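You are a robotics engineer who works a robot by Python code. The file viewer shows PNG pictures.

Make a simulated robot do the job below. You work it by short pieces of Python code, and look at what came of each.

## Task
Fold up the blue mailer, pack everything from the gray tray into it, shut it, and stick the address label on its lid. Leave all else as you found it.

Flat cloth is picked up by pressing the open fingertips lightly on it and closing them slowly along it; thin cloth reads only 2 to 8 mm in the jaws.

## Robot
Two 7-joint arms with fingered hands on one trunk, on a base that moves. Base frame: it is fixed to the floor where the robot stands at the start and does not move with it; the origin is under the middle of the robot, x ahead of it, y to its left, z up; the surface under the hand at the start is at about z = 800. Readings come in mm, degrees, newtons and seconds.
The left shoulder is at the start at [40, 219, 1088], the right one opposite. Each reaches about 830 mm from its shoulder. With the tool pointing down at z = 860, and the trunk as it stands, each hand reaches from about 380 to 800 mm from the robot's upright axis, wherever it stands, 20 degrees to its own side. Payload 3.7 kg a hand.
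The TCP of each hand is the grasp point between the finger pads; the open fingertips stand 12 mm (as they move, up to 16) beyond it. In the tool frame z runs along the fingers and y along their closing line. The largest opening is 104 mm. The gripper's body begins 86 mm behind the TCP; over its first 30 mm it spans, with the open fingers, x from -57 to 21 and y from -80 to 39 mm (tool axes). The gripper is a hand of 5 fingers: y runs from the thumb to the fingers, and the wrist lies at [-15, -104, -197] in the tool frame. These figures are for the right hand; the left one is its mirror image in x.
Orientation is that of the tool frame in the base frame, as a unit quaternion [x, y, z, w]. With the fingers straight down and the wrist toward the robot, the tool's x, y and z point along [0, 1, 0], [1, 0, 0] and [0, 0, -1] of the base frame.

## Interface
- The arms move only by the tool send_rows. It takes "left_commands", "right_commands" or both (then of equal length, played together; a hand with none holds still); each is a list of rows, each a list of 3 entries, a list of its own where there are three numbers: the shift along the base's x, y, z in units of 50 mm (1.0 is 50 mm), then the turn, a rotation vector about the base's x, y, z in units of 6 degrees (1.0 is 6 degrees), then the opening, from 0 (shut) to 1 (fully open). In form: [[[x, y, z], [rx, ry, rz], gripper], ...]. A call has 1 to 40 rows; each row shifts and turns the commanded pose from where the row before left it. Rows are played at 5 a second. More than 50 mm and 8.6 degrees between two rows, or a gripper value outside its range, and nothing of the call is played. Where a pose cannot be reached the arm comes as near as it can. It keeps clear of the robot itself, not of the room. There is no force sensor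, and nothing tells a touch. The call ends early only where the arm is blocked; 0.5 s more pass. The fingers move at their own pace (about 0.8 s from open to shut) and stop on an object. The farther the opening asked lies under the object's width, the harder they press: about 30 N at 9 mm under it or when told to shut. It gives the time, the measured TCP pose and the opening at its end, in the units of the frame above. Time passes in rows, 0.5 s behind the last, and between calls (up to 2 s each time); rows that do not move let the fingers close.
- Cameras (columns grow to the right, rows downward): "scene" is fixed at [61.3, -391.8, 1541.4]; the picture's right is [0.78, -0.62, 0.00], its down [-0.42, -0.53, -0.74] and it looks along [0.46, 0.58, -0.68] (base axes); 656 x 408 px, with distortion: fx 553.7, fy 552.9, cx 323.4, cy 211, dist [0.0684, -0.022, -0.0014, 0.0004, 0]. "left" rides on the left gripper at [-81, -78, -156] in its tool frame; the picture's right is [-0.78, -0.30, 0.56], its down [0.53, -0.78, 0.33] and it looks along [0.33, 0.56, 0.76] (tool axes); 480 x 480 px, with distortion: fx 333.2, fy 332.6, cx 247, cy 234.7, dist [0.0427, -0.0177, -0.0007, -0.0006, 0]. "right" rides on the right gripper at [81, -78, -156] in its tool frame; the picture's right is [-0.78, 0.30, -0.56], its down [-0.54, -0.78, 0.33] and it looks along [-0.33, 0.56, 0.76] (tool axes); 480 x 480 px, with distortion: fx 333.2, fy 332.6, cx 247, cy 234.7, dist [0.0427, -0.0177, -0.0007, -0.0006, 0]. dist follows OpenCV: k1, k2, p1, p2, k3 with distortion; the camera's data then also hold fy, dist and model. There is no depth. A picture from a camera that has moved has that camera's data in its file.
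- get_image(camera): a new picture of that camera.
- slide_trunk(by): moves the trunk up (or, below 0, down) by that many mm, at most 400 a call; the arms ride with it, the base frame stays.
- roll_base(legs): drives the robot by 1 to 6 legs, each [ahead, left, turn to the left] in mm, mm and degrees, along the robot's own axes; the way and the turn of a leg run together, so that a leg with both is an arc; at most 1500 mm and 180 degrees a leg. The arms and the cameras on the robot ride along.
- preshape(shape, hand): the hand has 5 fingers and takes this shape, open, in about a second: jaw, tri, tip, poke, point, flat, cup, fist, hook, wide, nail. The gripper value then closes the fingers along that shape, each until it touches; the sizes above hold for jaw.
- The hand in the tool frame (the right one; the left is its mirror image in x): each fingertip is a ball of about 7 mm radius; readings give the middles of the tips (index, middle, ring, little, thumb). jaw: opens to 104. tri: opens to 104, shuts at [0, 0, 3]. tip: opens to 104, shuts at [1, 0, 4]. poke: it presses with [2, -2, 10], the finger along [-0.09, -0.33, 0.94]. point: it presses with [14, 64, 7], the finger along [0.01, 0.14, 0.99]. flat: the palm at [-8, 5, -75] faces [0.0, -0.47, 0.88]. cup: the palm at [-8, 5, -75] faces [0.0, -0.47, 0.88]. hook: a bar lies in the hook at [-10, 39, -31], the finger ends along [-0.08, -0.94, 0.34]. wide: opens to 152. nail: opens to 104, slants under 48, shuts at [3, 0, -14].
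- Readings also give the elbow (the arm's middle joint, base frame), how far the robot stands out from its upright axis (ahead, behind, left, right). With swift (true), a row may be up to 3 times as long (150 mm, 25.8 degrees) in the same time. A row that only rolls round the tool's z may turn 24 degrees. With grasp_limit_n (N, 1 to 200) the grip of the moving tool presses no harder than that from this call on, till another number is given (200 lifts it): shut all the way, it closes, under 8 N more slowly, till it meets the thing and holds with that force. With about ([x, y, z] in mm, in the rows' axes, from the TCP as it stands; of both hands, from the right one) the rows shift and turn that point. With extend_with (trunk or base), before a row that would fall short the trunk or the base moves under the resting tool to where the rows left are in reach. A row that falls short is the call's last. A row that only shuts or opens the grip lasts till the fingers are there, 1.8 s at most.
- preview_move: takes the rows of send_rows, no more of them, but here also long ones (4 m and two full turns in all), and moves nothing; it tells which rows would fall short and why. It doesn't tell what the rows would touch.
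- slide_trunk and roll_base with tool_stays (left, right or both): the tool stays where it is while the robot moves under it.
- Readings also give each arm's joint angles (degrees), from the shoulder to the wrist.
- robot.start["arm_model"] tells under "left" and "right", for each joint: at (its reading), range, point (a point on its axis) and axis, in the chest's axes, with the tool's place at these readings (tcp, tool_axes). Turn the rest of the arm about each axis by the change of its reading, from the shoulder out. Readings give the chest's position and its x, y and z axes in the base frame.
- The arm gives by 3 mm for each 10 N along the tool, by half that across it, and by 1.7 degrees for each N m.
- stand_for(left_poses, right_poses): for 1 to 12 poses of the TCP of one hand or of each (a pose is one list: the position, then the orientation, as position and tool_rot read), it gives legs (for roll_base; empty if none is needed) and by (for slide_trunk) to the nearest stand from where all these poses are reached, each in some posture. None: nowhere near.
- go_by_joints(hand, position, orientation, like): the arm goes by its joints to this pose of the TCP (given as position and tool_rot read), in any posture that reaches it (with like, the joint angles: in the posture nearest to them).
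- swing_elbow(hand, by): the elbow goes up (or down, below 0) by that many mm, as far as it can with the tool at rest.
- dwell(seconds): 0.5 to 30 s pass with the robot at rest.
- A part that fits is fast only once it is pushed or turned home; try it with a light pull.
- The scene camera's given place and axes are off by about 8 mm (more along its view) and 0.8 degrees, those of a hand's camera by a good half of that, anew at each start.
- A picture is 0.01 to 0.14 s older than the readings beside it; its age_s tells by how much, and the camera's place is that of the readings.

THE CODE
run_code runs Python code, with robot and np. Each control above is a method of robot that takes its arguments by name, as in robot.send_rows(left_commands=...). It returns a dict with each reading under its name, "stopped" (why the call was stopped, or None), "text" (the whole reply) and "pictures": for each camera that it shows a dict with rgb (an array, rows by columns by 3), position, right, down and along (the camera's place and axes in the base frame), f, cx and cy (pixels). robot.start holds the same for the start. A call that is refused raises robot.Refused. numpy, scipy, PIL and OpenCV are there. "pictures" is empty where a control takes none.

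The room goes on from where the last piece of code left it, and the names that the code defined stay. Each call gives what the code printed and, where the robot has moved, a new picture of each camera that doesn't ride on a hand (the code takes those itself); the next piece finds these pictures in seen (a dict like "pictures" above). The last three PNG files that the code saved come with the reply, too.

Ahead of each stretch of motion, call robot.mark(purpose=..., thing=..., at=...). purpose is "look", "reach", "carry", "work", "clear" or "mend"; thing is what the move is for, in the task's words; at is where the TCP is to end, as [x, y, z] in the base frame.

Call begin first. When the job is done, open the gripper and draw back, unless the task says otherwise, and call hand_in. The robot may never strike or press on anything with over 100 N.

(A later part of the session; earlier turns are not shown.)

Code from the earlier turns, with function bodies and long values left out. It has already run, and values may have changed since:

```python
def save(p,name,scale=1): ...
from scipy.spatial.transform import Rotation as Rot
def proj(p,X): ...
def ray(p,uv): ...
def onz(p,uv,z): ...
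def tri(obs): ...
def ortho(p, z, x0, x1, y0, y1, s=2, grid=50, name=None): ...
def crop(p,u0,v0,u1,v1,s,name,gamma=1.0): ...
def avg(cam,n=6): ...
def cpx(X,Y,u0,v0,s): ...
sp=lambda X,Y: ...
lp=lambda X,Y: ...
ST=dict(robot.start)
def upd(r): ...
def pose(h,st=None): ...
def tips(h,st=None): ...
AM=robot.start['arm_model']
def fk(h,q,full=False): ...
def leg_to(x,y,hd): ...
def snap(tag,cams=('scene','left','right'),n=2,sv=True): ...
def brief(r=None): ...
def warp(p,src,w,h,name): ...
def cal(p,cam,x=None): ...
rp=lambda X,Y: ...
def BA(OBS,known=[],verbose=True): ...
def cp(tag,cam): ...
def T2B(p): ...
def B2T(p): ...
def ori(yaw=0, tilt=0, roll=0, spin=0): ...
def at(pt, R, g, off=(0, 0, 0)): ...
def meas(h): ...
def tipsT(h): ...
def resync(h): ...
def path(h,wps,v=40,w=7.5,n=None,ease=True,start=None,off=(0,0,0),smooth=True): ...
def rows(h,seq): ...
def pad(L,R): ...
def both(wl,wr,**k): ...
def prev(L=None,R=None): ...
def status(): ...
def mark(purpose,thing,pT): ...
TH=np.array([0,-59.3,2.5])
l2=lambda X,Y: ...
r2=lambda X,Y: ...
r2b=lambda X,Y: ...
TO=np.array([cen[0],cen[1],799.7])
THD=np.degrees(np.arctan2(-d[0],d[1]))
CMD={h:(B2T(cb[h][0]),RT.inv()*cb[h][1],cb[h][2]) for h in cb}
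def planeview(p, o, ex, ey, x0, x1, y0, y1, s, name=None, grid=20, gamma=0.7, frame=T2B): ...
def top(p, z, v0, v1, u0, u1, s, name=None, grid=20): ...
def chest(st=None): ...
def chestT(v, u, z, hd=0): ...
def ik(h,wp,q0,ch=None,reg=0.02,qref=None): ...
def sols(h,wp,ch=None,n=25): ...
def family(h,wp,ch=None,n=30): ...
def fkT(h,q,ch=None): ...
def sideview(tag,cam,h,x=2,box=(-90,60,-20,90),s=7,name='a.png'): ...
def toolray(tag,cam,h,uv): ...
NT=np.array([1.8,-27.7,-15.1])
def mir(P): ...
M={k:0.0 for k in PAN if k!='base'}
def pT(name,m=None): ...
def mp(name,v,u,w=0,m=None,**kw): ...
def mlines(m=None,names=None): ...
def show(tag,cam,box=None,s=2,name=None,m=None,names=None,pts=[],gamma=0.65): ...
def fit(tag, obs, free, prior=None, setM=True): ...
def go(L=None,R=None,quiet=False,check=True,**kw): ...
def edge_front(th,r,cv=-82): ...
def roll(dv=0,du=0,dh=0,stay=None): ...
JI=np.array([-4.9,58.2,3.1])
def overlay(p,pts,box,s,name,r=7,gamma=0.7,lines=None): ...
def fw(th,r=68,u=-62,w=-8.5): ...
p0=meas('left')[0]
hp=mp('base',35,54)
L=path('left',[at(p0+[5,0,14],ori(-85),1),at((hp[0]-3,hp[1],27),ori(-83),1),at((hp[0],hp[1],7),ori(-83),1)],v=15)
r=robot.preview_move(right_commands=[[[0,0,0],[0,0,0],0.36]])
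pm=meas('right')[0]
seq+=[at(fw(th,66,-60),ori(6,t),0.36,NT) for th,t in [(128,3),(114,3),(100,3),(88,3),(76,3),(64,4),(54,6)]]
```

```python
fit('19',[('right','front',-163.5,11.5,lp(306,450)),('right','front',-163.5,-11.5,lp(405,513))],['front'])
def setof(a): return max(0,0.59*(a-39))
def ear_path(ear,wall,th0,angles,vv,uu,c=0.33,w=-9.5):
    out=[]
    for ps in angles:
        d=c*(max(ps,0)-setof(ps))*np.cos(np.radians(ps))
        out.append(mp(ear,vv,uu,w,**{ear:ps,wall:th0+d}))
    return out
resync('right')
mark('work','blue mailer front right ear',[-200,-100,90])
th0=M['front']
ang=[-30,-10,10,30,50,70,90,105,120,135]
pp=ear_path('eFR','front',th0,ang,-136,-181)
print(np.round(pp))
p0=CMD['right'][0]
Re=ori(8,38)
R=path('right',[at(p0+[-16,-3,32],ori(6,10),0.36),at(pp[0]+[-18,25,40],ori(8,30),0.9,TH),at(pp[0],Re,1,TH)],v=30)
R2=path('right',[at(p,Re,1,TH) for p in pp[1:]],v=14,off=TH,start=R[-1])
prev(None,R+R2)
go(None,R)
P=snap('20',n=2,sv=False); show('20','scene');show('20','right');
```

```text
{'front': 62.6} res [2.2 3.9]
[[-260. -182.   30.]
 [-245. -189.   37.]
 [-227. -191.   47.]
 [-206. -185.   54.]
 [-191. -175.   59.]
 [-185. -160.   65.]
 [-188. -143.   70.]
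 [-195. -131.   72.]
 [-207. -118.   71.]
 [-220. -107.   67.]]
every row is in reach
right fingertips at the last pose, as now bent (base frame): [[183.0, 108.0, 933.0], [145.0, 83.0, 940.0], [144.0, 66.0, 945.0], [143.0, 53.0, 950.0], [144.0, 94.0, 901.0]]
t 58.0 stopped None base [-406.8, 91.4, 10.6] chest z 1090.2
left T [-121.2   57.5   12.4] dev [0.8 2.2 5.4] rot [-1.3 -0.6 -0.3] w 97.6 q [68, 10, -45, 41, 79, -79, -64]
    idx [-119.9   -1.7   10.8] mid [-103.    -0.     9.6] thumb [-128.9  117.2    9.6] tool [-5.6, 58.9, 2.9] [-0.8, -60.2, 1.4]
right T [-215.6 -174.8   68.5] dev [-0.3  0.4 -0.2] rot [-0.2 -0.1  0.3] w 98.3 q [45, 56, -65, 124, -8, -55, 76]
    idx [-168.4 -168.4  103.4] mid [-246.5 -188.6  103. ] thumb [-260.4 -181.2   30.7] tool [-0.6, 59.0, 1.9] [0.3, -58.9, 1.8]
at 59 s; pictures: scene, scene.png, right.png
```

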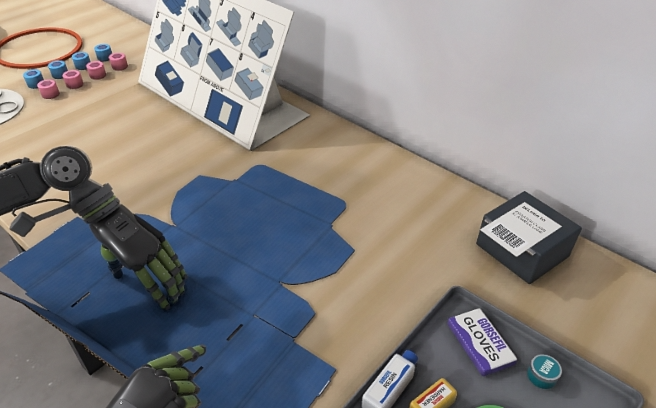

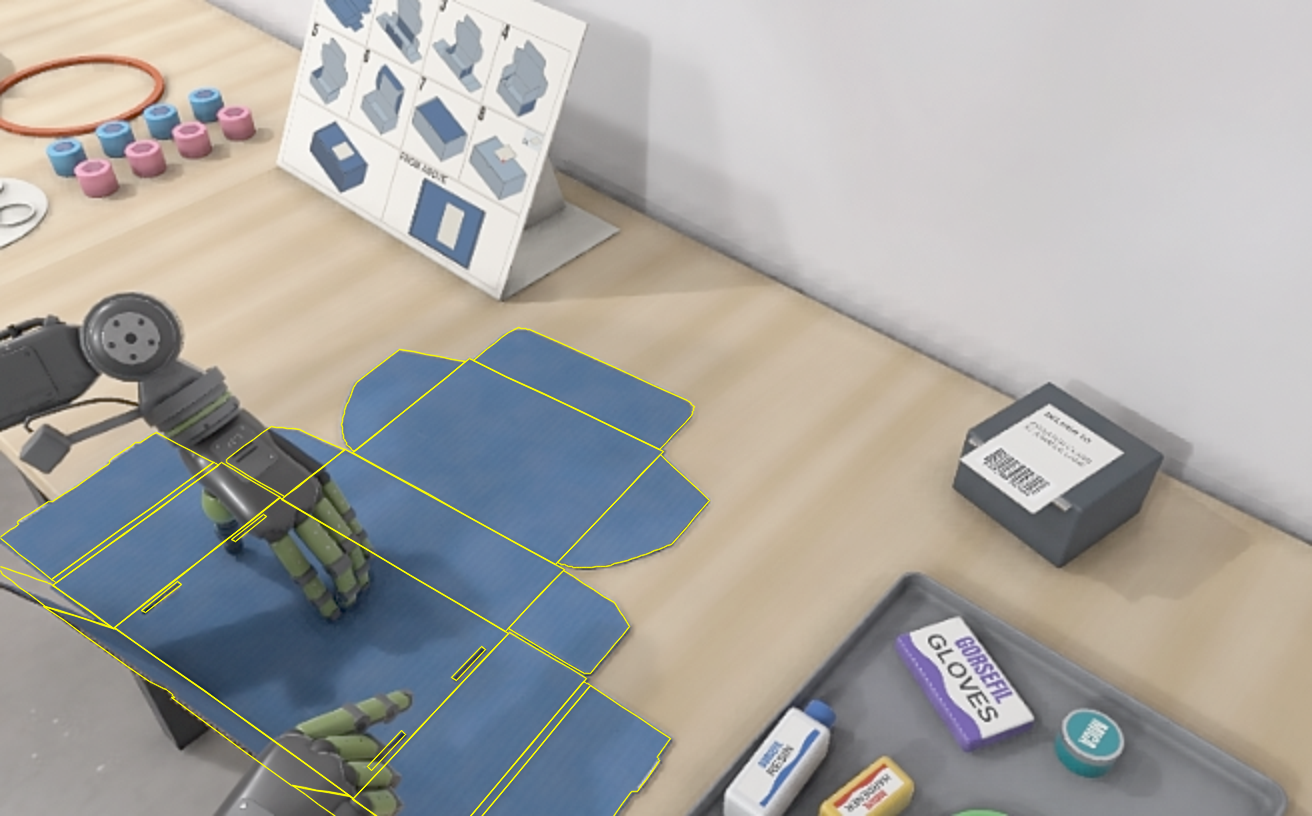

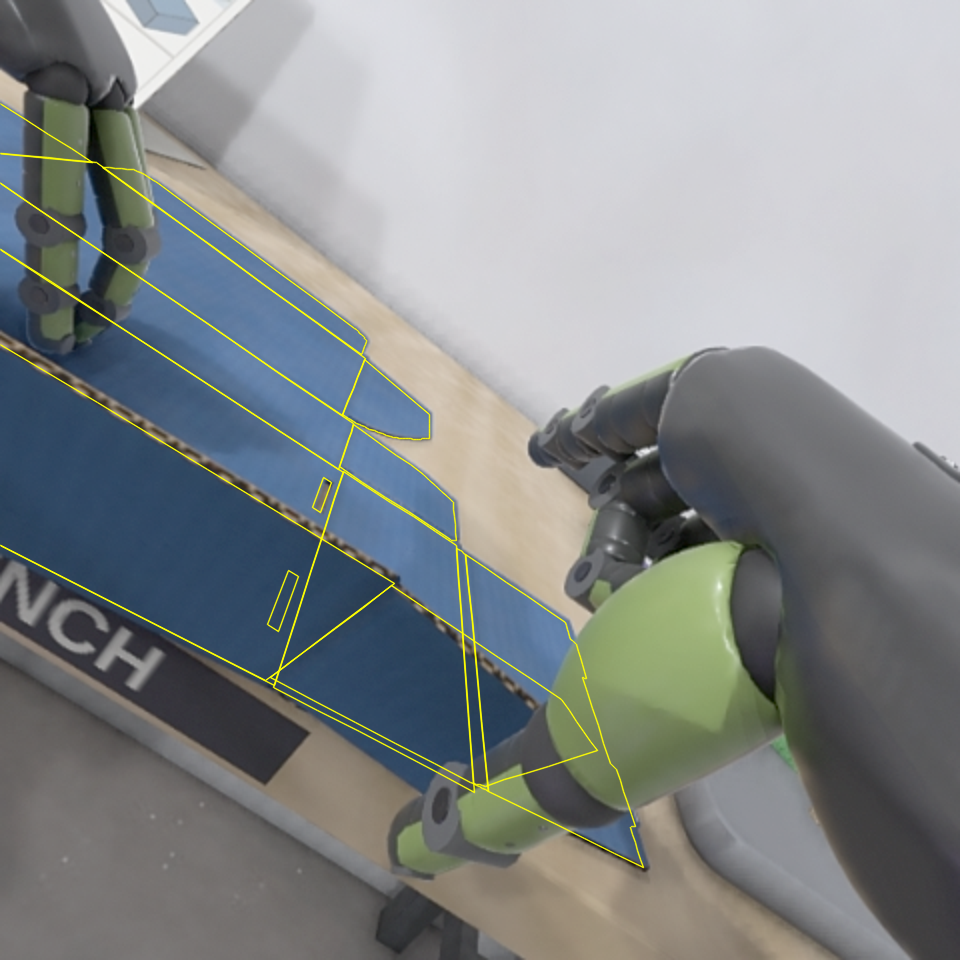

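```python
R2=path('right',[at(p,Re,1,TH) for p in pp[1:]],v=14,off=TH)
go(None,R2)
P=snap('21',n=2,sv=False); M['eFR']=135; M['front']=45; show('21','scene');show('21','right');show('21','left');
```

```text
t 64.4 stopped None base [-406.8, 91.4, 10.6] chest z 1089.1
left T [-120.8   56.9   12.4] dev [1.2 1.6 5.4] rot [-0.9 -0.6 -0.2] w 94.4 q [68, 10, -46, 41, 79, -79, -63]
    idx [-119.4   -2.2   10.5] mid [-103.3    0.7   10.6] thumb [-127.9  111.7    9.9] tool [-5.6, 58.9, 2.9] [-0.6, -55.2, 1.5]
right T [-175.7 -101.1  107. ] dev [-0.3  0.1  1.4] rot [-0.2 -0.1  0.4] w 93.5 q [55, 40, -67, 117, -1, -65, 70]
    idx [-128.5  -94.6  141.9] mid [-206.5 -114.9  141.5] thumb [-217.2 -105.3   72.2] tool [-0.6, 59.0, 1.9] [2.0, -54.3, 1.7]
at 65 s; pictures: scene, scene.png, right.png, left.png
```

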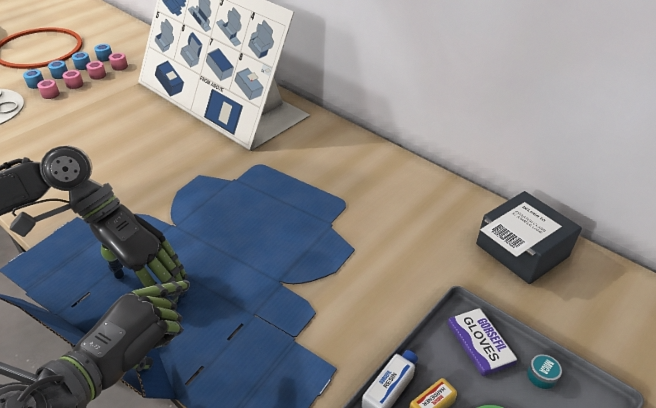

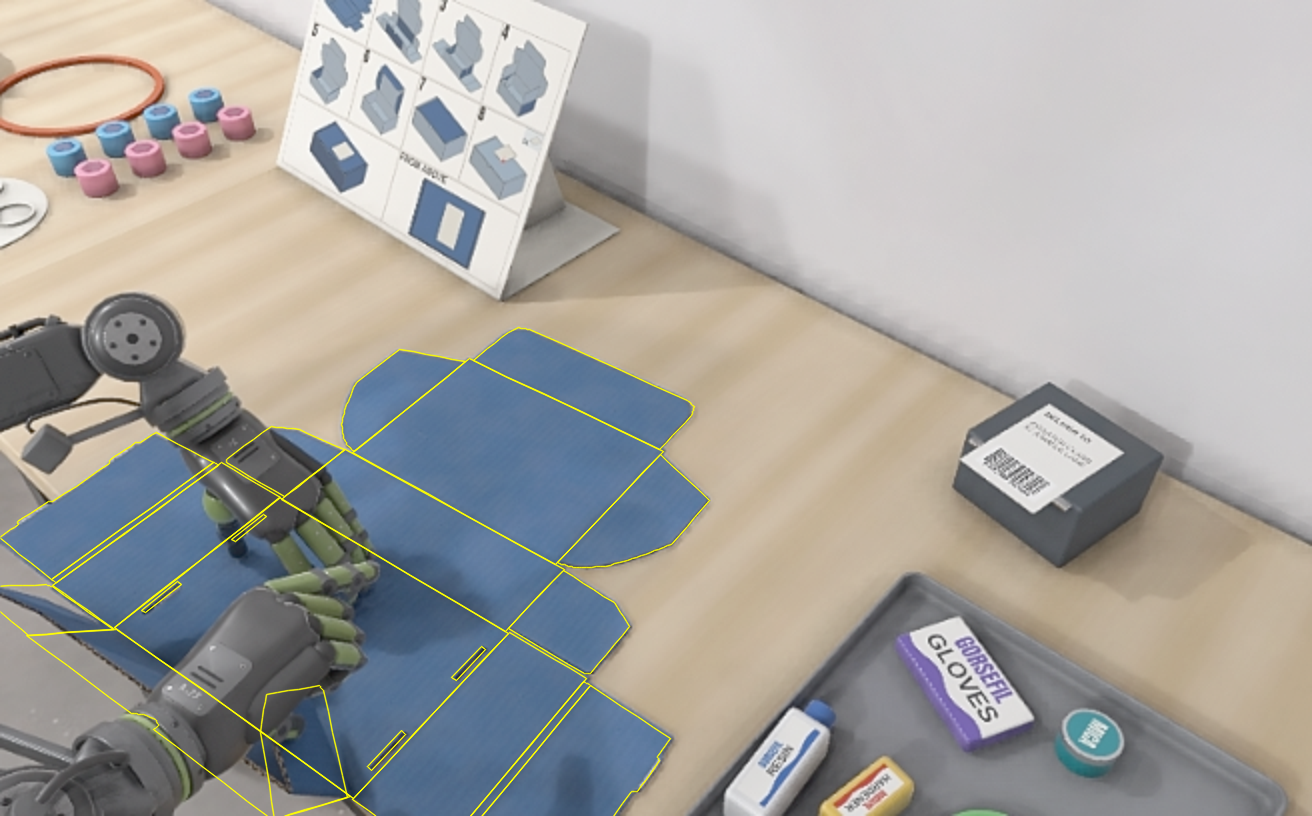

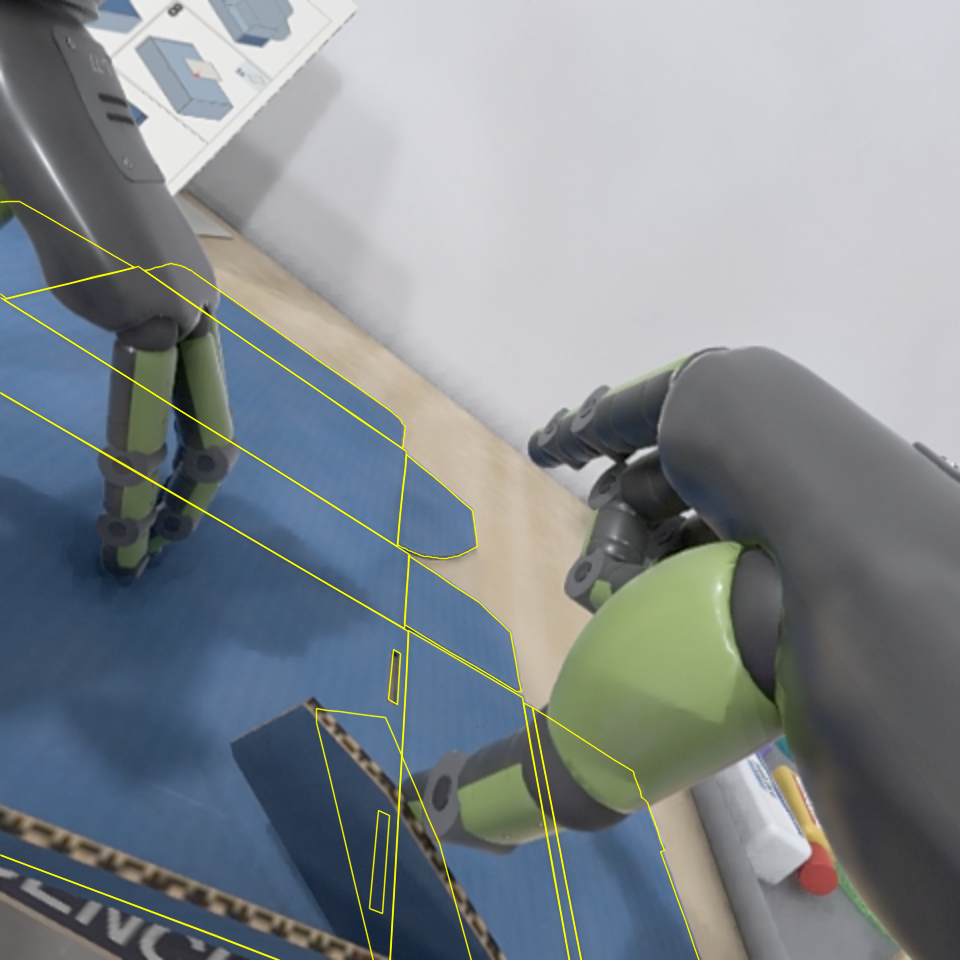

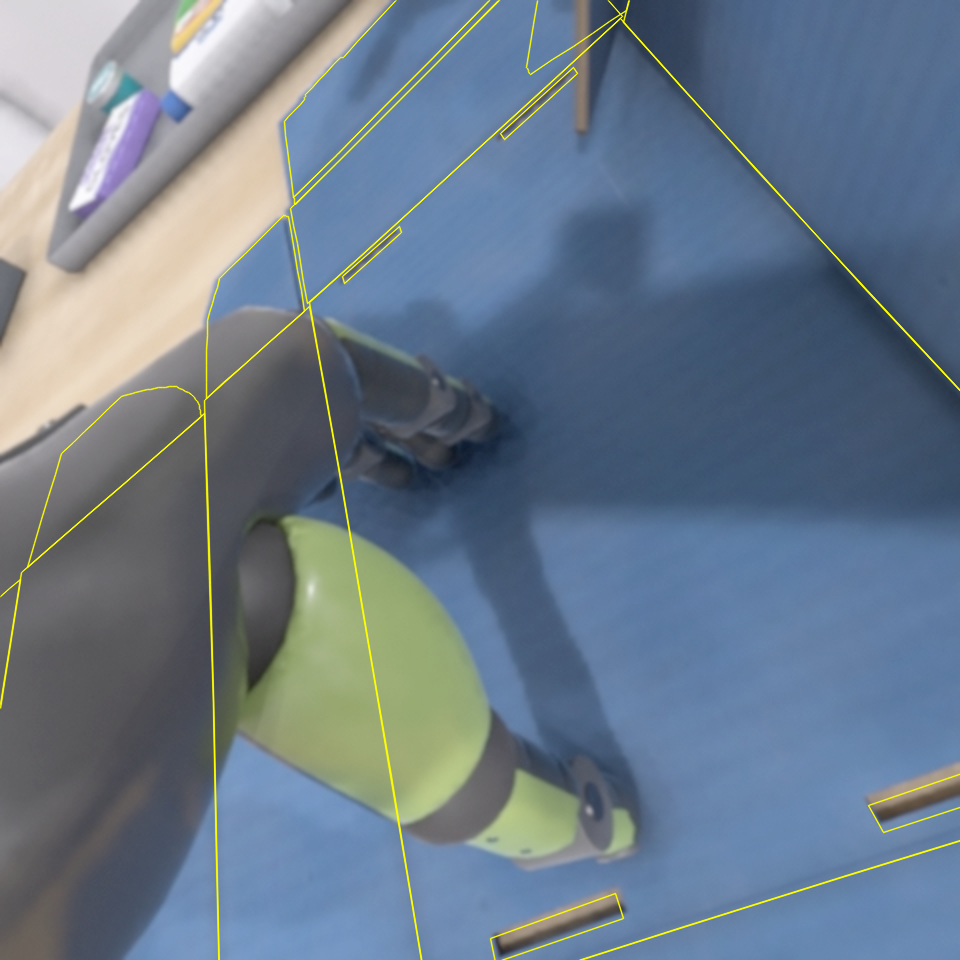

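```python
fit('21',[('right','eFR',-146,-210,lp(311,699)),('right','eFR',-90,-209,lp(232,745)),('left','eFR',-90,-209,lp(581,131))],['front','eFR'])
upd(robot.dwell(seconds=8))
mark('clear','blue mailer front right ear',[-170,-170,130])
pb=[mp('eFR',-136,-181,-9.5,eFR=a,front=f) for a,f in[(120,56),(95,60),(70,62),(50,63)]]
R=path('right',[at(p,Re,1,TH) for p in pb]+[at(pb[-1]+[-18,-8,40],Re,1,TH)],v=22,off=TH)
go(None,R)
P=snap('22',n=2,sv=False); M['eFR']=62; M['front']=62; show('22','scene');show('22','right');show('22','left');
```

```text
{'front': 60.2, 'eFR': 149.8} res [1.4 1.9 1.8]
t 78.3 stopped None base [-406.8, 91.4, 10.6] chest z 1090.6
left T [-121.5   57.1   13.7] dev [0.5 1.7 6.7] rot [-1.1 -0.6 -0.1] w 94.0 q [68, 10, -45, 41, 79, -79, -64]
    idx [-119.9   -2.1   11.9] mid [-104.2   -0.2   10.8] thumb [-129.   112.3   11.4] tool [-5.6, 58.9, 2.9] [-0.9, -55.7, 1.2]
right T [-173.  -177.1  141.2] dev [0.4 0.4 1.6] rot [-0.1 -0.2  0.3] w 99.2 q [58, 54, -63, 120, 9, -56, 67]
    idx [-125.9 -170.8  176.2] mid [-204.  -191.   175.6] thumb [-218.3 -183.3  102.7] tool [-0.6, 59.0, 1.9] [0.4, -59.7, 2.1]
at 79 s; pictures: scene, scene.png, right.png, left.png
```

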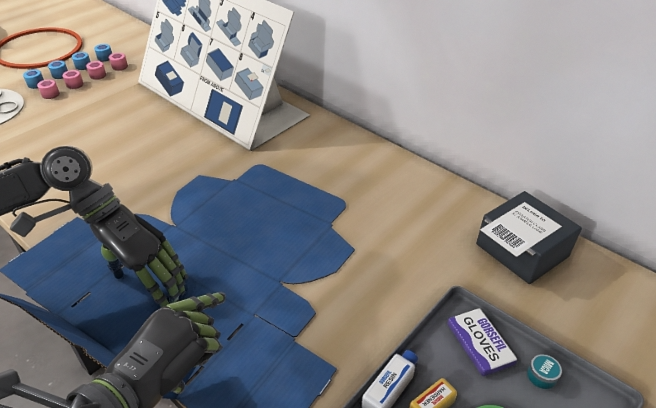

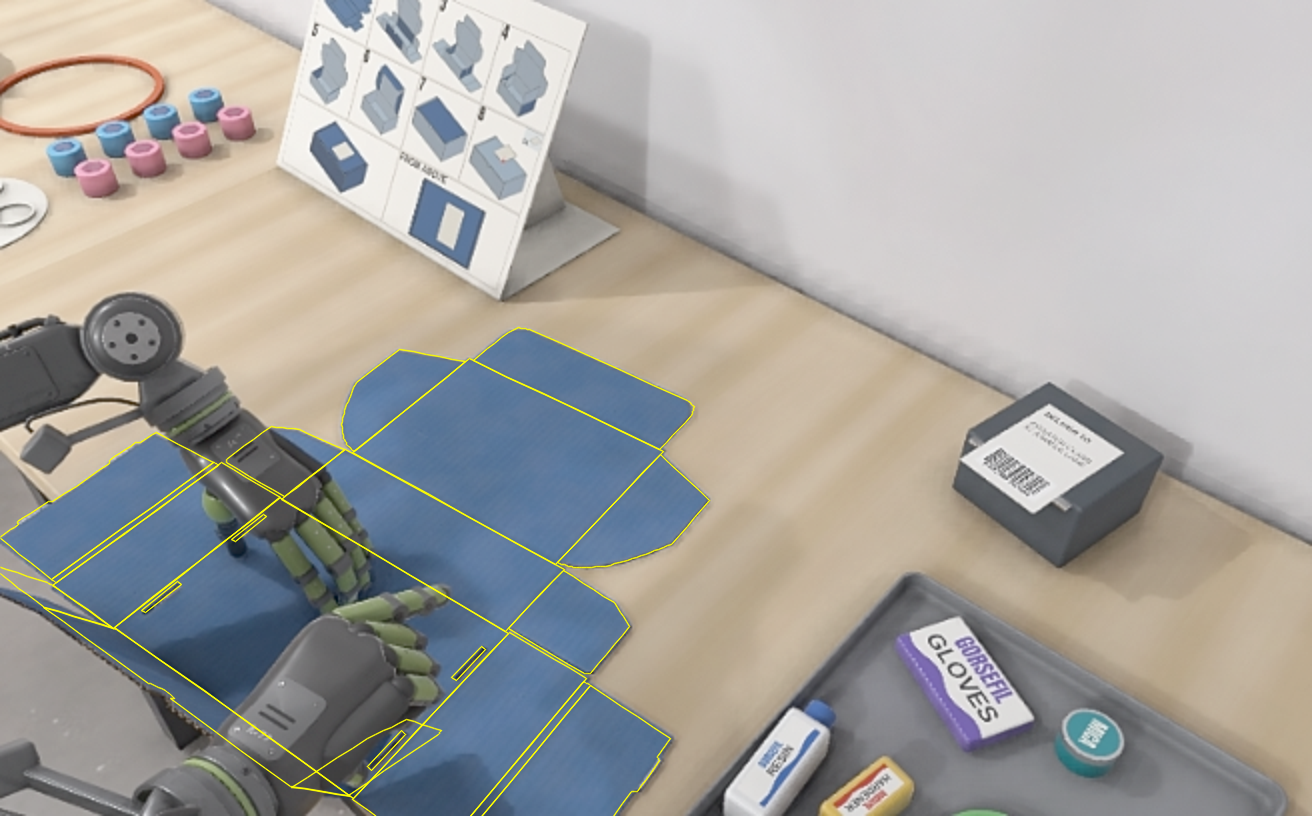

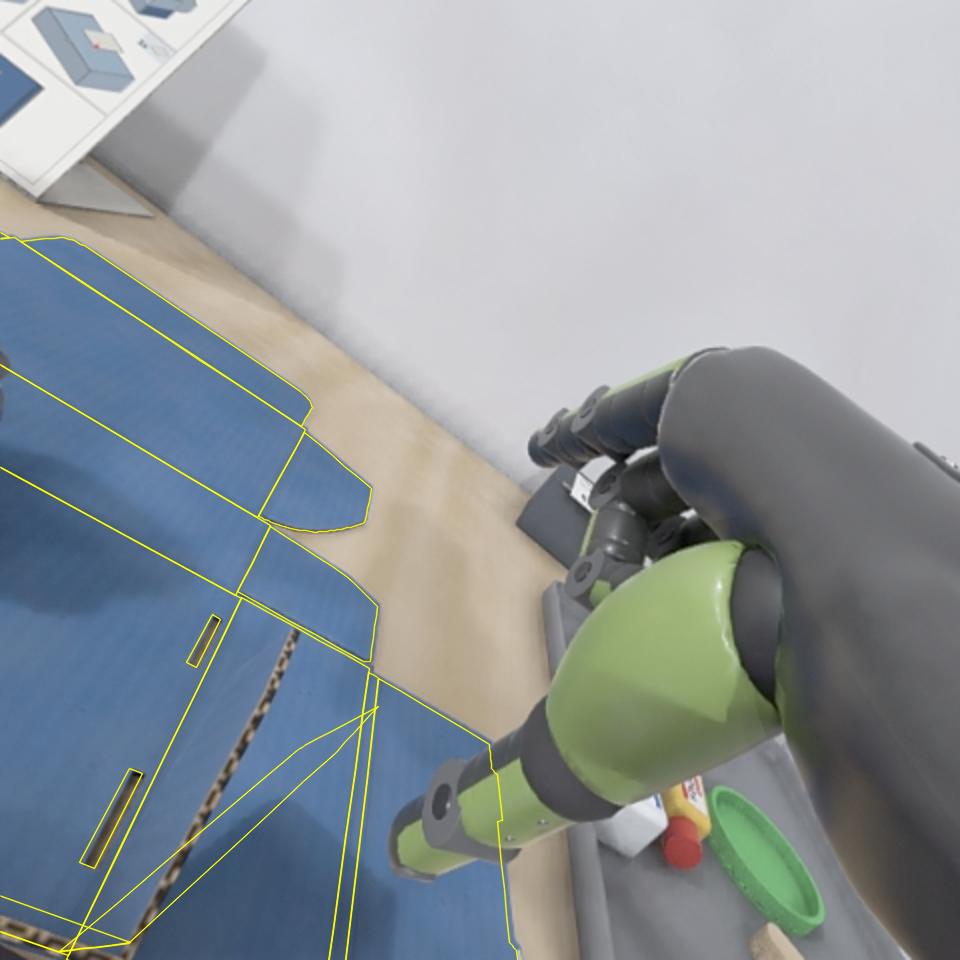

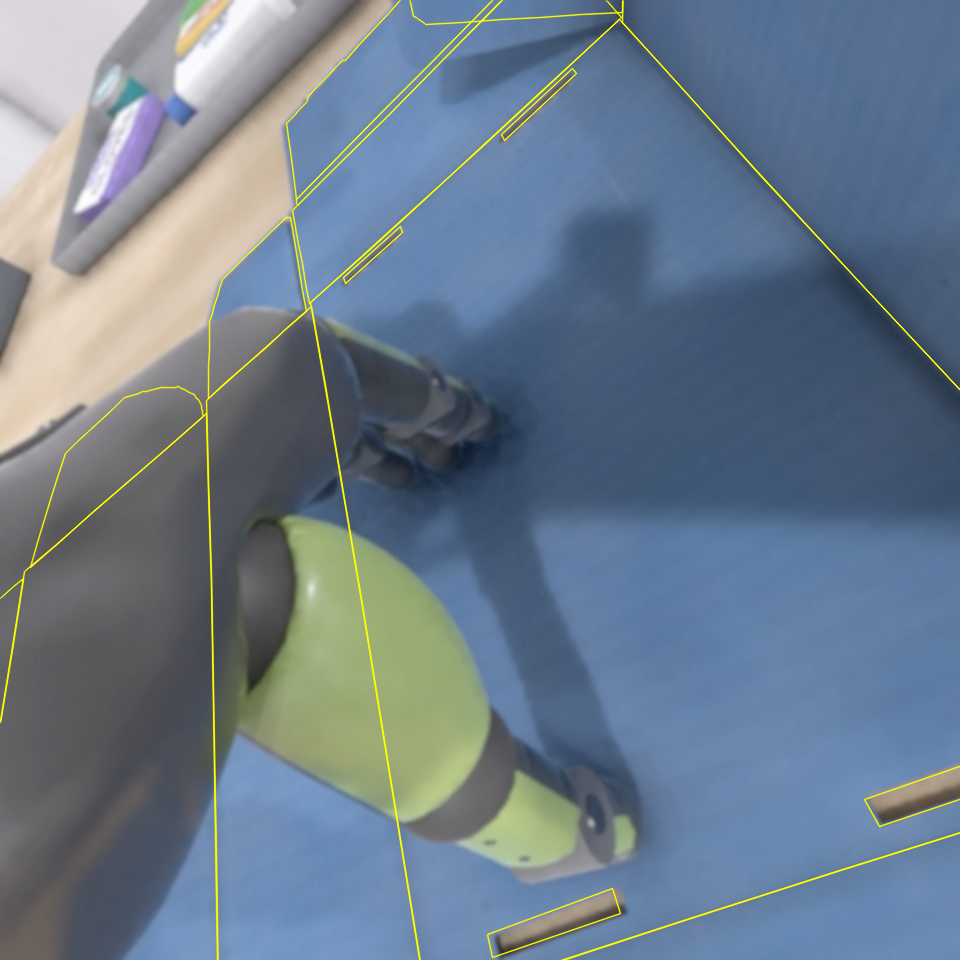

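```python
M['eFR']=78
fit('22',[('right','eFR',-146,-210,lp(296,630)),('right','front',-163.5,-129.5,lp(128,946)),('left','eFR',-89,-206,lp(417,64))],['front','eFR'])
show('22','scene',(0,220,330,408),4);show('22','left',(150,0,400,120),4);
```

```text
{'front': 61.2, 'eFR': 86.2} res [0.9 0.1 1.2]
at 79 s; pictures: scene.png, left.png
```

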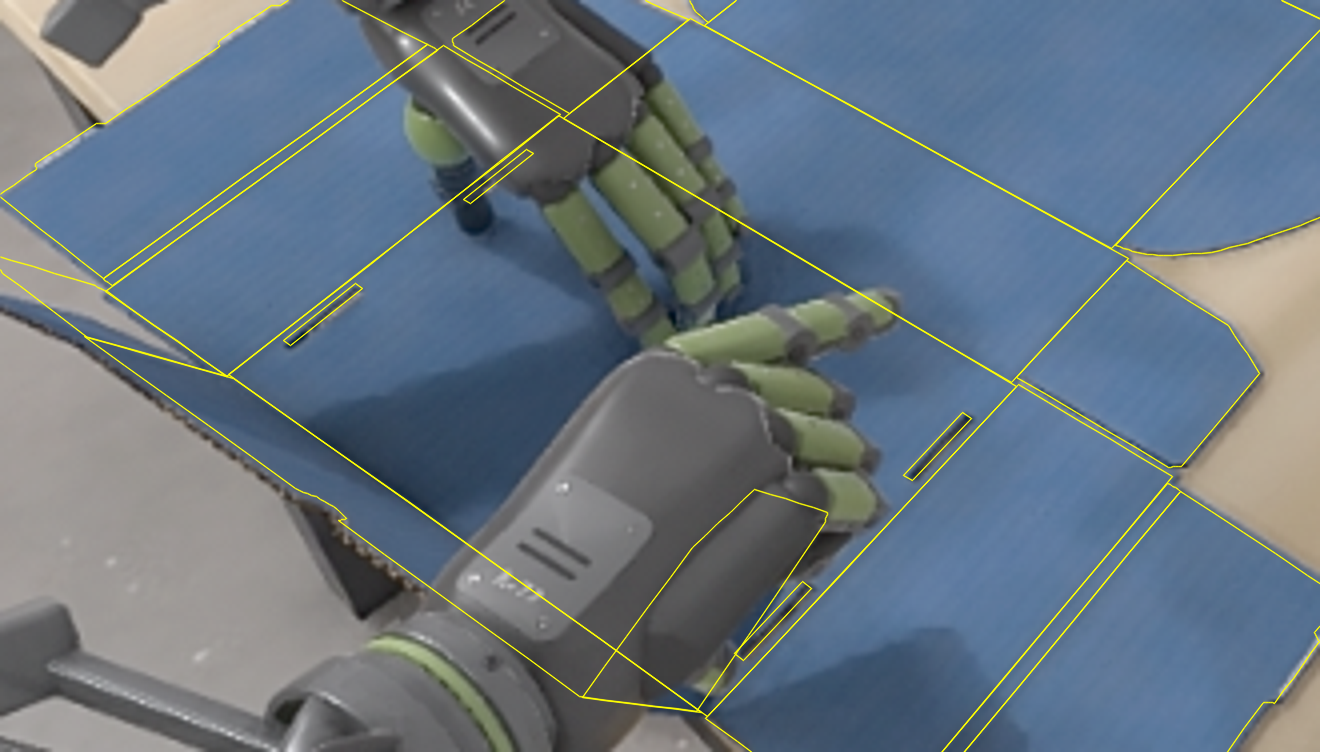

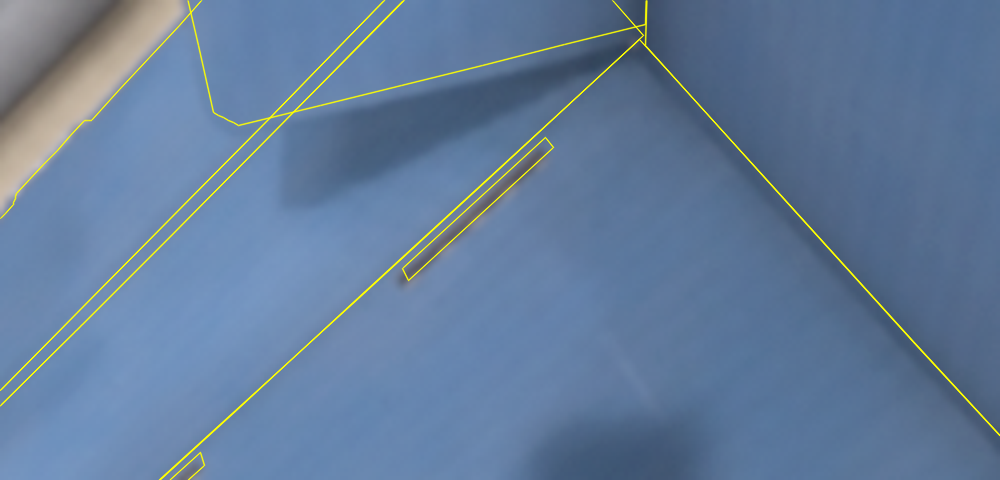

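```python
def RM(): return Rot.from_euler('z',M['yaw'],degrees=True)
BASEL=Rot.from_matrix(np.array([[0,0,-1],[1,0,0],[0,-1,0]]).T)
def clipL(thh,al): return RM()*Rot.from_euler('y',90-thh,degrees=True)*Rot.from_euler('z',-al,degrees=True)*BASEL
def track(h,wps,ch,q0=None,show_=True):
    q=np.array(q0 if q0 is not None else ST[h+'_joint angles']); lim=np.array(AM[h]['range']); worst=1e3; out=[]
    for wp in wps:
        q,e,el,wr=ik(h,wp,q,ch,0.02,qref=0.6*q+0.4*np.array([65,35,-65,90,50,-65,0])); m=np.min(np.minimum(q-lim[:,0],lim[:,1]-q)); out.append((e,m))
        if show_: print(h[0],np.round(q).astype(int),'err',round(e,1),'margin',round(m),'elbow',np.round(el),'wrist',np.round(wr))
    return q,out
Msave=dict(M); M['dv']=-161
def push_back(th,r,thh,al,u=113): return at(mp('back',85.5+r,u,-8.5,back=th),clipL(thh,al),1,JI)
LP=[push_back(35,175,40,25),push_back(55,140,55,32),push_back(80,120,80,35),push_back(110,120,100,35),push_back(135,120,110,35)]
TH6=np.array([0,-39.5,3]); 
RP=[at(mp('base',-72,-25,0)+[0,0,-5],ori(41,30),0.62,TH6),at(mp('base',-72,-25,8),ori(41,0),0.62,TH6)]
for st in [(-560,40,1050,-8),(-600,60,1020,-15)]:
    ch=chestT(*st); print(st); track('left',LP,ch); track('right',RP,ch)
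M.update(Msave)
```

```text
(-560, 40, 1050, -8)
l [ 42  49 -33  77 132 -60  64] err 0.0 margin 32 elbow [-303.  457.  101.] wrist [-21. 381. 130.]
l [ 28  49 -22  88 135 -61  48] err 0.0 margin 29 elbow [-342.  468.   73.] wrist [-64. 382. 113.]
l [ 16  46  -9  97 130 -63  26] err 0.0 margin 34 elbow [-381.  463.   42.] wrist [-106.  379.  101.]
l [  3  40   4 109 123 -66  12] err 0.0 margin 35 elbow [-432.  448.    9.] wrist [-162.  374.   94.]
l [ -7  32  10 115 119 -70   1] err 0.0 margin 29 elbow [-479.  424.  -15.] wrist [-203.  369.   67.]
r [ 41  46 -69 140  13 -50  47] err 0.0 margin 4 elbow [-426. -419.   81.] wrist [-338. -145.  137.]
r [ 60  30 -68 128  49 -81  39] err 0.0 margin 16 elbow [-325. -357.  114.] wrist [-269.  -85.  209.]
(-600, 60, 1020, -15)
l [ 41  50 -24  75 127 -62  69] err 0.0 margin 37 elbow [-300.  454.   76.] wrist [-21. 381. 130.]
l [ 27  50 -12  87 131 -62  54] err 0.0 margin 33 elbow [-338.  466.   47.] wrist [-64. 382. 113.]
l [ 15  45   1  97 126 -64  33] err 0.0 margin 38 elbow [-374.  459.   11.] wrist [-106.  379.  101.]
l [  4  38  13 110 119 -67  19] err 0.0 margin 34 elbow [-421.  442.  -25.] wrist [-162.  374.   94.]
l [ -5  30  19 116 114 -71   9] err 0.0 margin 28 elbow [-467.  419.  -52.] wrist [-203.  369.   67.]
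r [ 54  40 -70 130  31 -44  37] err 0.0 margin 14 elbow [-468. -401.   78.] wrist [-338. -145.  137.]
r [ 69  24 -70 116  59 -76  29] err 0.0 margin 28 elbow [-378. -343.  122.] wrist [-269.  -85.  209.]
at 79 s; pictures: none, as the robot has not moved
```

```python
def standT():
    x,y,h=ST['robot x, y, heading']; p=B2T([x,y,TO[2]]); return p[0],p[1],h-THD
def pre(wp,stand):  # pose now that rides to wp when the base rolls to stand
    v,u,h=standT(); Rz=Rot.from_euler('z',h-stand[2],degrees=True)
    return (np.array([v,u,0])+Rz.apply(wp[0]-np.array([stand[0],stand[1],0])),Rz*wp[1],wp[2])
def roll_to(stand,stay=None):
    v,u,h=standT(); roll(stand[0]-v,stand[1]-u,stand[2]-h,stay)
stand=(-585,40,-8)
waitL=at((40,300,150),clipL(45,25),1,JI)
waitR=at((-215,-50,150),ori(41,10),1)
p0=meas('left')[0]; CMD['left']=(p0-np.array([0,0,5.]),CMD['left'][1],1.0); resync('right')
wl=[at(p0+[0,5,50],ori(-83),1),pre(waitL,stand)]
wr=[at((-290,-150,170),ori(25,20),1),pre(waitR,stand)]
print(wl[1][0],wr[1][0])
mark('reach','blue mailer back wall',waitL[0])
L,R=both(wl,wr,v=40); prev(L,R)
```

```text
[-196.66725823  356.71745468  182.90662587] [-365.68477958  -38.0687762   150.        ]
left hand would fall short: row 7, 8, 9, 12 (row 7: the arm is stretched; short by 5.0 mm and 3.0 degrees; another posture of the arm reaches the last pose; with extend_with the robot looks for a place from which the rows are in reach)
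left fingertips at the last pose, as now bent (base frame): [[103.0, 539.0, 947.0], [92.0, 533.0, 935.0], [82.0, 531.0, 921.0], [68.0, 545.0, 907.0], [13.0, 552.0, 1017.0]]
right fingertips at the last pose, as now bent (base frame): [[2.0, 174.0, 957.0], [-26.0, 109.0, 994.0], [-15.0, 98.0, 1001.0], [-5.0, 89.0, 1008.0], [-57.0, 73.0, 936.0]]
at 79 s; pictures: scene
```

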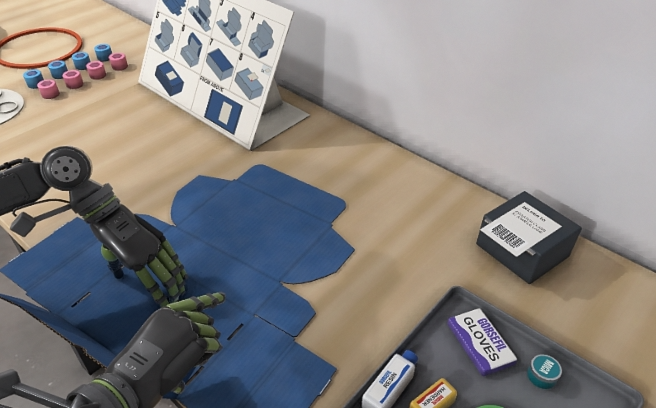

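```python
waitL=at((-30,270,150),clipL(50,25),1,JI)
wl=[at(p0+[-15,8,50],ori(-83),1),pre(waitL,stand)]
L,R=both(wl,wr,v=40)
if go(L,R):
    roll_to(stand); upd(robot.preshape(shape='jaw',hand='right')); resync('left'); resync('right')
    print(ST['left_elbow'],ST['right_elbow'])
    P=snap('23',n=2,sv=False); show('23','scene');show('23','right');show('23','left');
```

```text
t 87.2 stopped None base [-406.8, 91.4, 10.6] chest z 1089.8
left T [-264.3  320.4  176.4] dev [ 1.2  2.  -2.9] rot [-0.1 -0.  -0. ] w 98.6 q [18, 57, -3, 81, 135, -75, 52]
    idx [-215.9  302.8  147.2] mid [-225.9  299.4  135.4] thumb [-309.4  335.1  211. ] tool [-5.6, 58.9, 2.9] [-0.2, -58.7, 0.9]
right T [-366.   -39.3  149.3] dev [-0.4 -1.3 -0.7] rot [ 0.1  0.  -0.1] w 99.2 q [77, 46, -68, 136, 63, -69, 41]
    idx [-326.     3.2  157.7] mid [-367.6  -55.   195. ] thumb [-405.9  -82.   136.8] tool [-0.6, 59.0, 1.9] [0.4, -59.7, 2.1]
t 89.2 stopped None base [-256.9, 158.2, 4.3] chest z 1090.2
left T [-71.6 295.  175.3] dev [ 2.3 -2.9 -4. ] rot [-0.2 -0.1 -0.3] w 98.6 q [18, 57, -3, 81, 135, -75, 52]
    idx [-25.5 271.9 146.2] mid [-35.9 269.7 134.5] thumb [-114.8  314.9  209.7] tool [-5.6, 58.9, 2.9] [-0.2, -58.7, 0.9]
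right T [-211.8  -49.7  149. ] dev [ 0.8 -4.4 -1. ] rot [ 0.1  0.2 -0.4] w 99.2 q [77, 46, -68, 136, 63, -69, 41]
    idx [-167.2  -12.   157.3] mid [-215.1  -65.1  194.7] thumb [-256.3  -87.6  136.6] tool [-0.6, 59.0, 1.9] [0.4, -59.7, 2.1]
robot in T [-582.9   43.4    0. ]
[-178.2, 649.2, 930.6] [45.7, -258.5, 1044.9]
at 91 s; pictures: scene, scene.png, right.png, left.png
```

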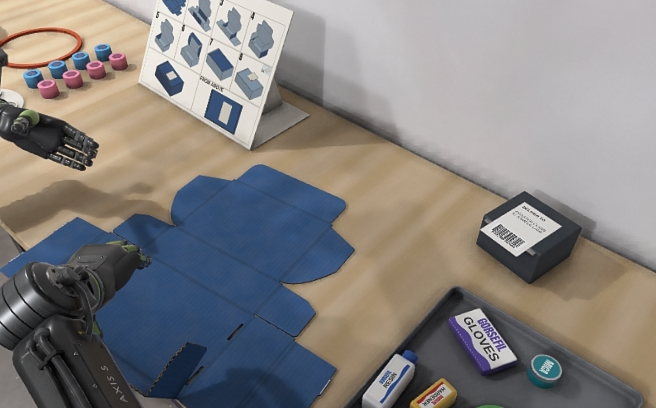

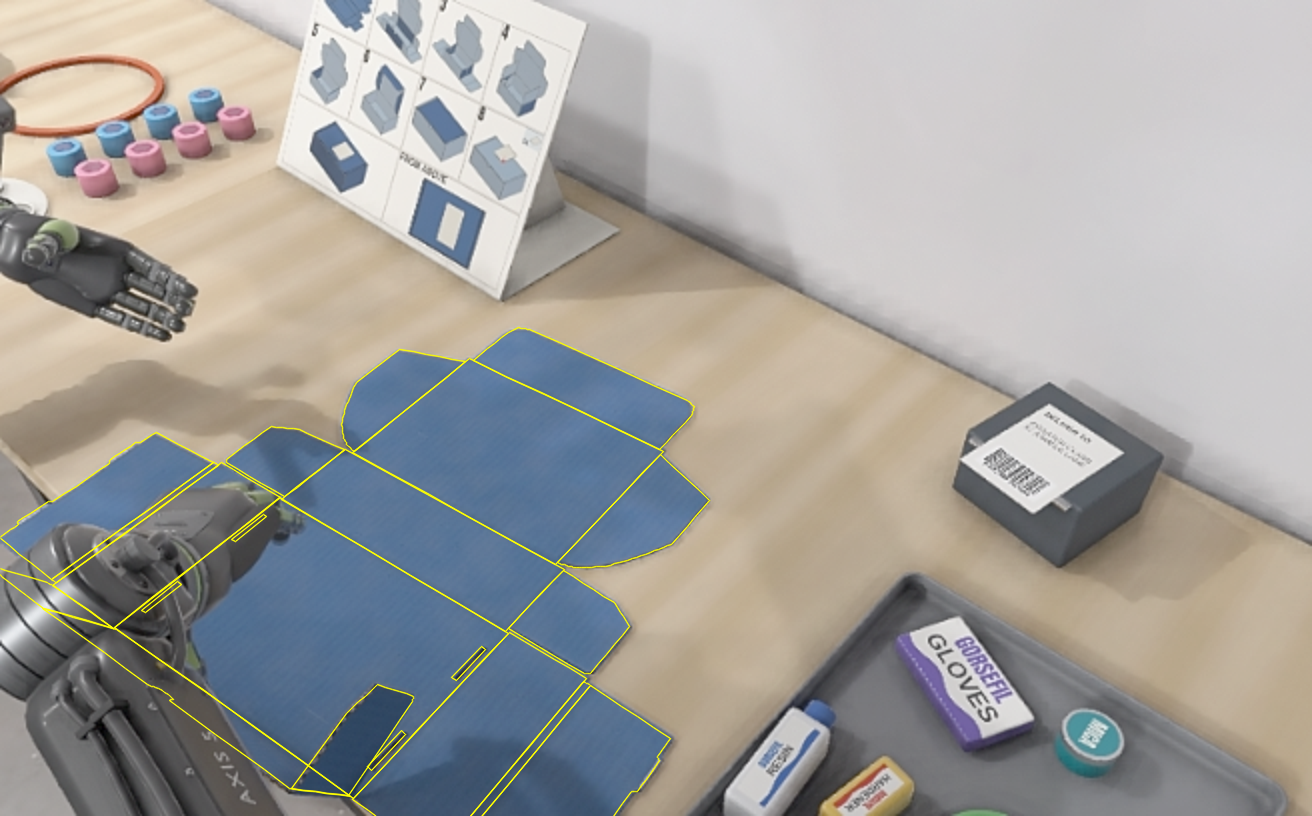

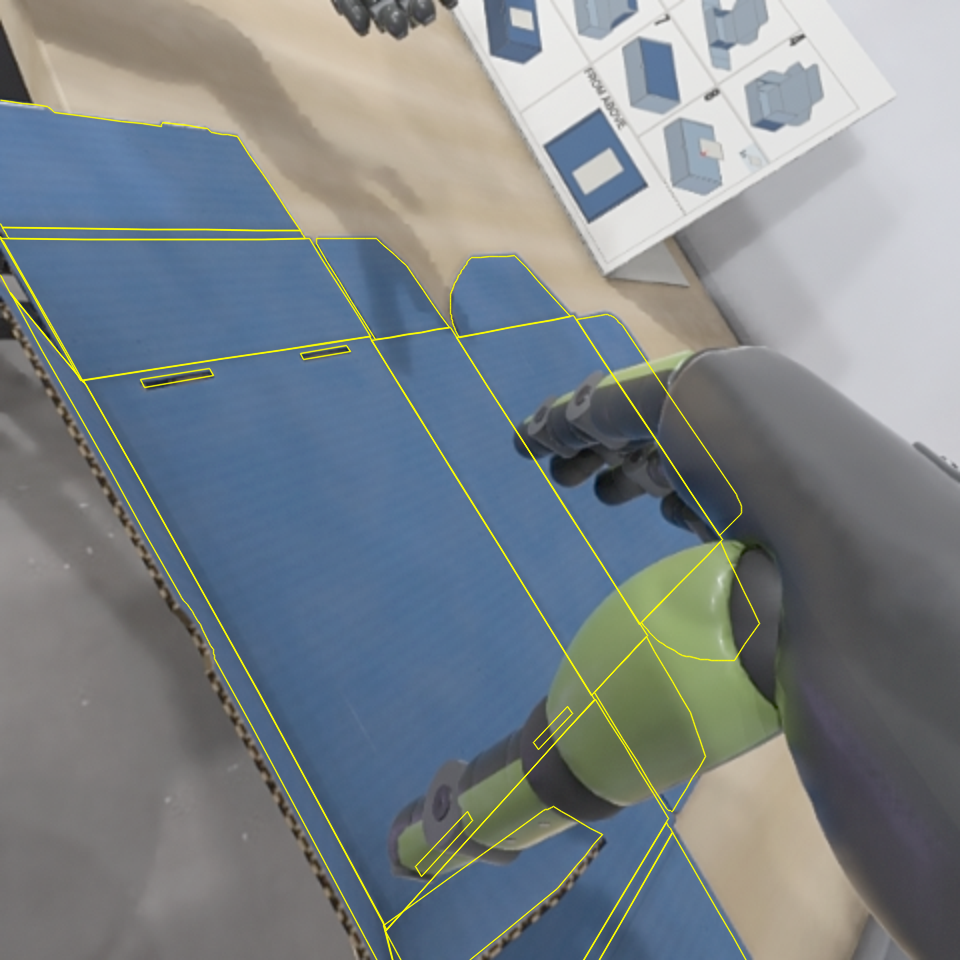

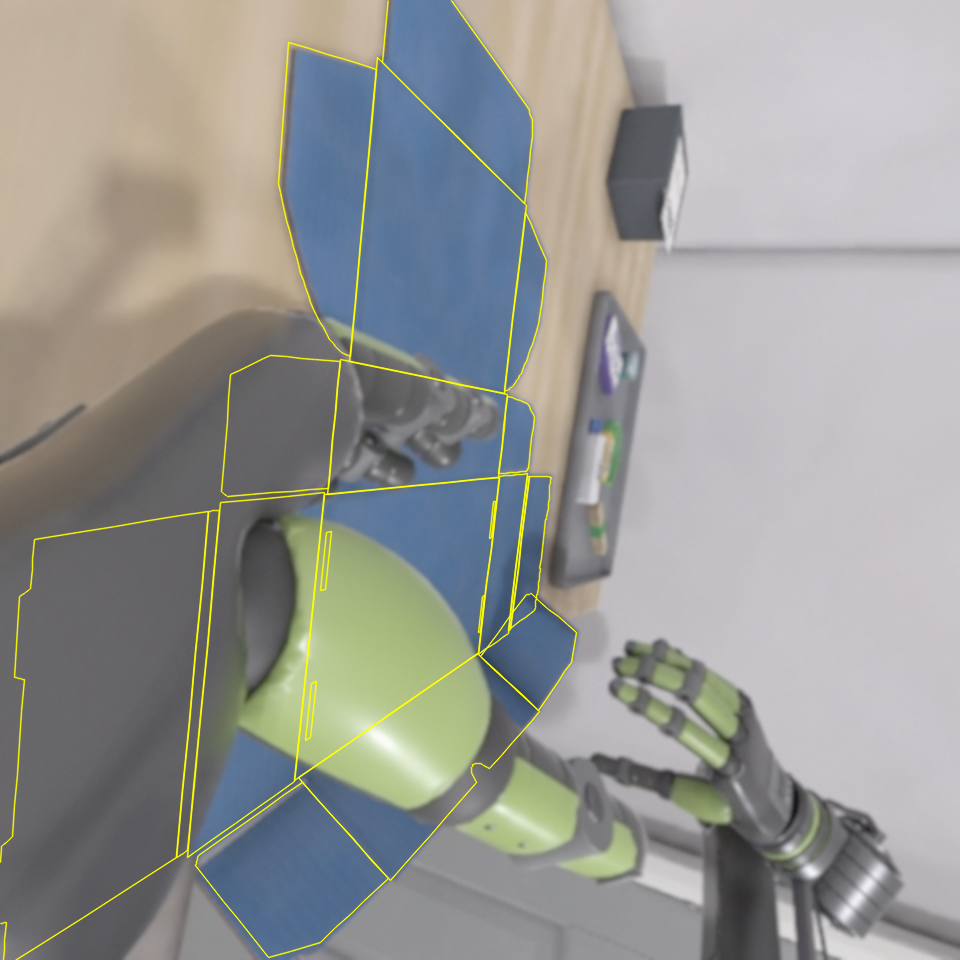

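```python
M['front']=59
mark('work','blue mailer base',[-245,-30,0])
Rt=ori(41,30)
p1=mp('base',-66,-25,0); p1[2]=13.5
R=path('right',[at(p1+[5,0,70],ori(41,22),0.62,TH6),at(p1,Rt,0.62,TH6)],v=30,off=TH6)
go(None,R)
TH6=np.array(ST['right_fingertips'][4]); print(TH6,ST['right_fingertips'])
p2=p1+np.array([-36,0,0])
R=path('right',[at(p2,Rt,0.62,TH6)],v=10,off=TH6)
R+=path('right',[at(p2+[0,0,-17],ori(41,34),0.62,TH6)],v=4,off=TH6,start=R[-1])
go(None,R)
P=snap('24',n=2,sv=False); M['dv']=-161; show('24','scene');show('24','right');show('24','left');
```

```text
t 93.1 stopped None base [-256.9, 158.2, 4.3] chest z 1090.1
left T [-71.9 295.  176.1] dev [-0.3  0.1  0.1] rot [ 0.1 -0.1 -0.1] w 98.6 q [18, 57, -3, 80, 135, -75, 52]
    idx [-25.8 272.  147. ] mid [-36.1 269.8 135.2] thumb [-115.2  314.7  210.6] tool [-5.6, 58.9, 2.9] [-0.2, -58.7, 0.9]
right T [-177.1   -9.1   36.3] dev [ 0.7 -0.2  0.5] rot [-0.1 -0.1 -0.1] w 65.1 q [46, 45, -72, 130, 15, -41, 46]
    idx [-154.2   19.    51.6] mid [-143.2    6.4   52.4] thumb [-201.8  -29.8   14.1] tool [6.2, 38.6, 4.6] [0.6, -39.0, 3.1]
[  0.6 -39.    3.1] [[6.2, 38.6, 4.6], [-10.5, 39.0, 4.0], [-27.4, 39.6, 0.2], [-43.1, 41.7, -11.8], [0.6, -39.0, 3.1]]
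t 95.9 stopped None base [-256.9, 158.2, 4.3] chest z 1089.8
left T [-73.5 295.1 175.2] dev [-1.8  0.2 -0.8] rot [ 0.1  0.  -0.2] w 98.6 q [18, 57, -3, 80, 135, -75, 52]
    idx [-27.4 272.  146. ] mid [-37.8 269.8 134.3] thumb [-116.6  314.9  209.7] tool [-5.6, 58.9, 2.9] [-0.2, -58.7, 0.9]
right T [-217.2  -12.2   23.1] dev [-2.3 -1.4  2.2] rot [-0.4  0.1  0.2] w 65.9 q [35, 48, -71, 135, 1, -38, 50]
    idx [-195.2   15.4   40.6] mid [-184.3    2.8   41.4] thumb [-241.3  -32.3   -1. ] tool [6.2, 38.6, 4.6] [0.8, -39.5, 2.7]
at 96 s; pictures: scene, scene.png, right.png, left.png
```

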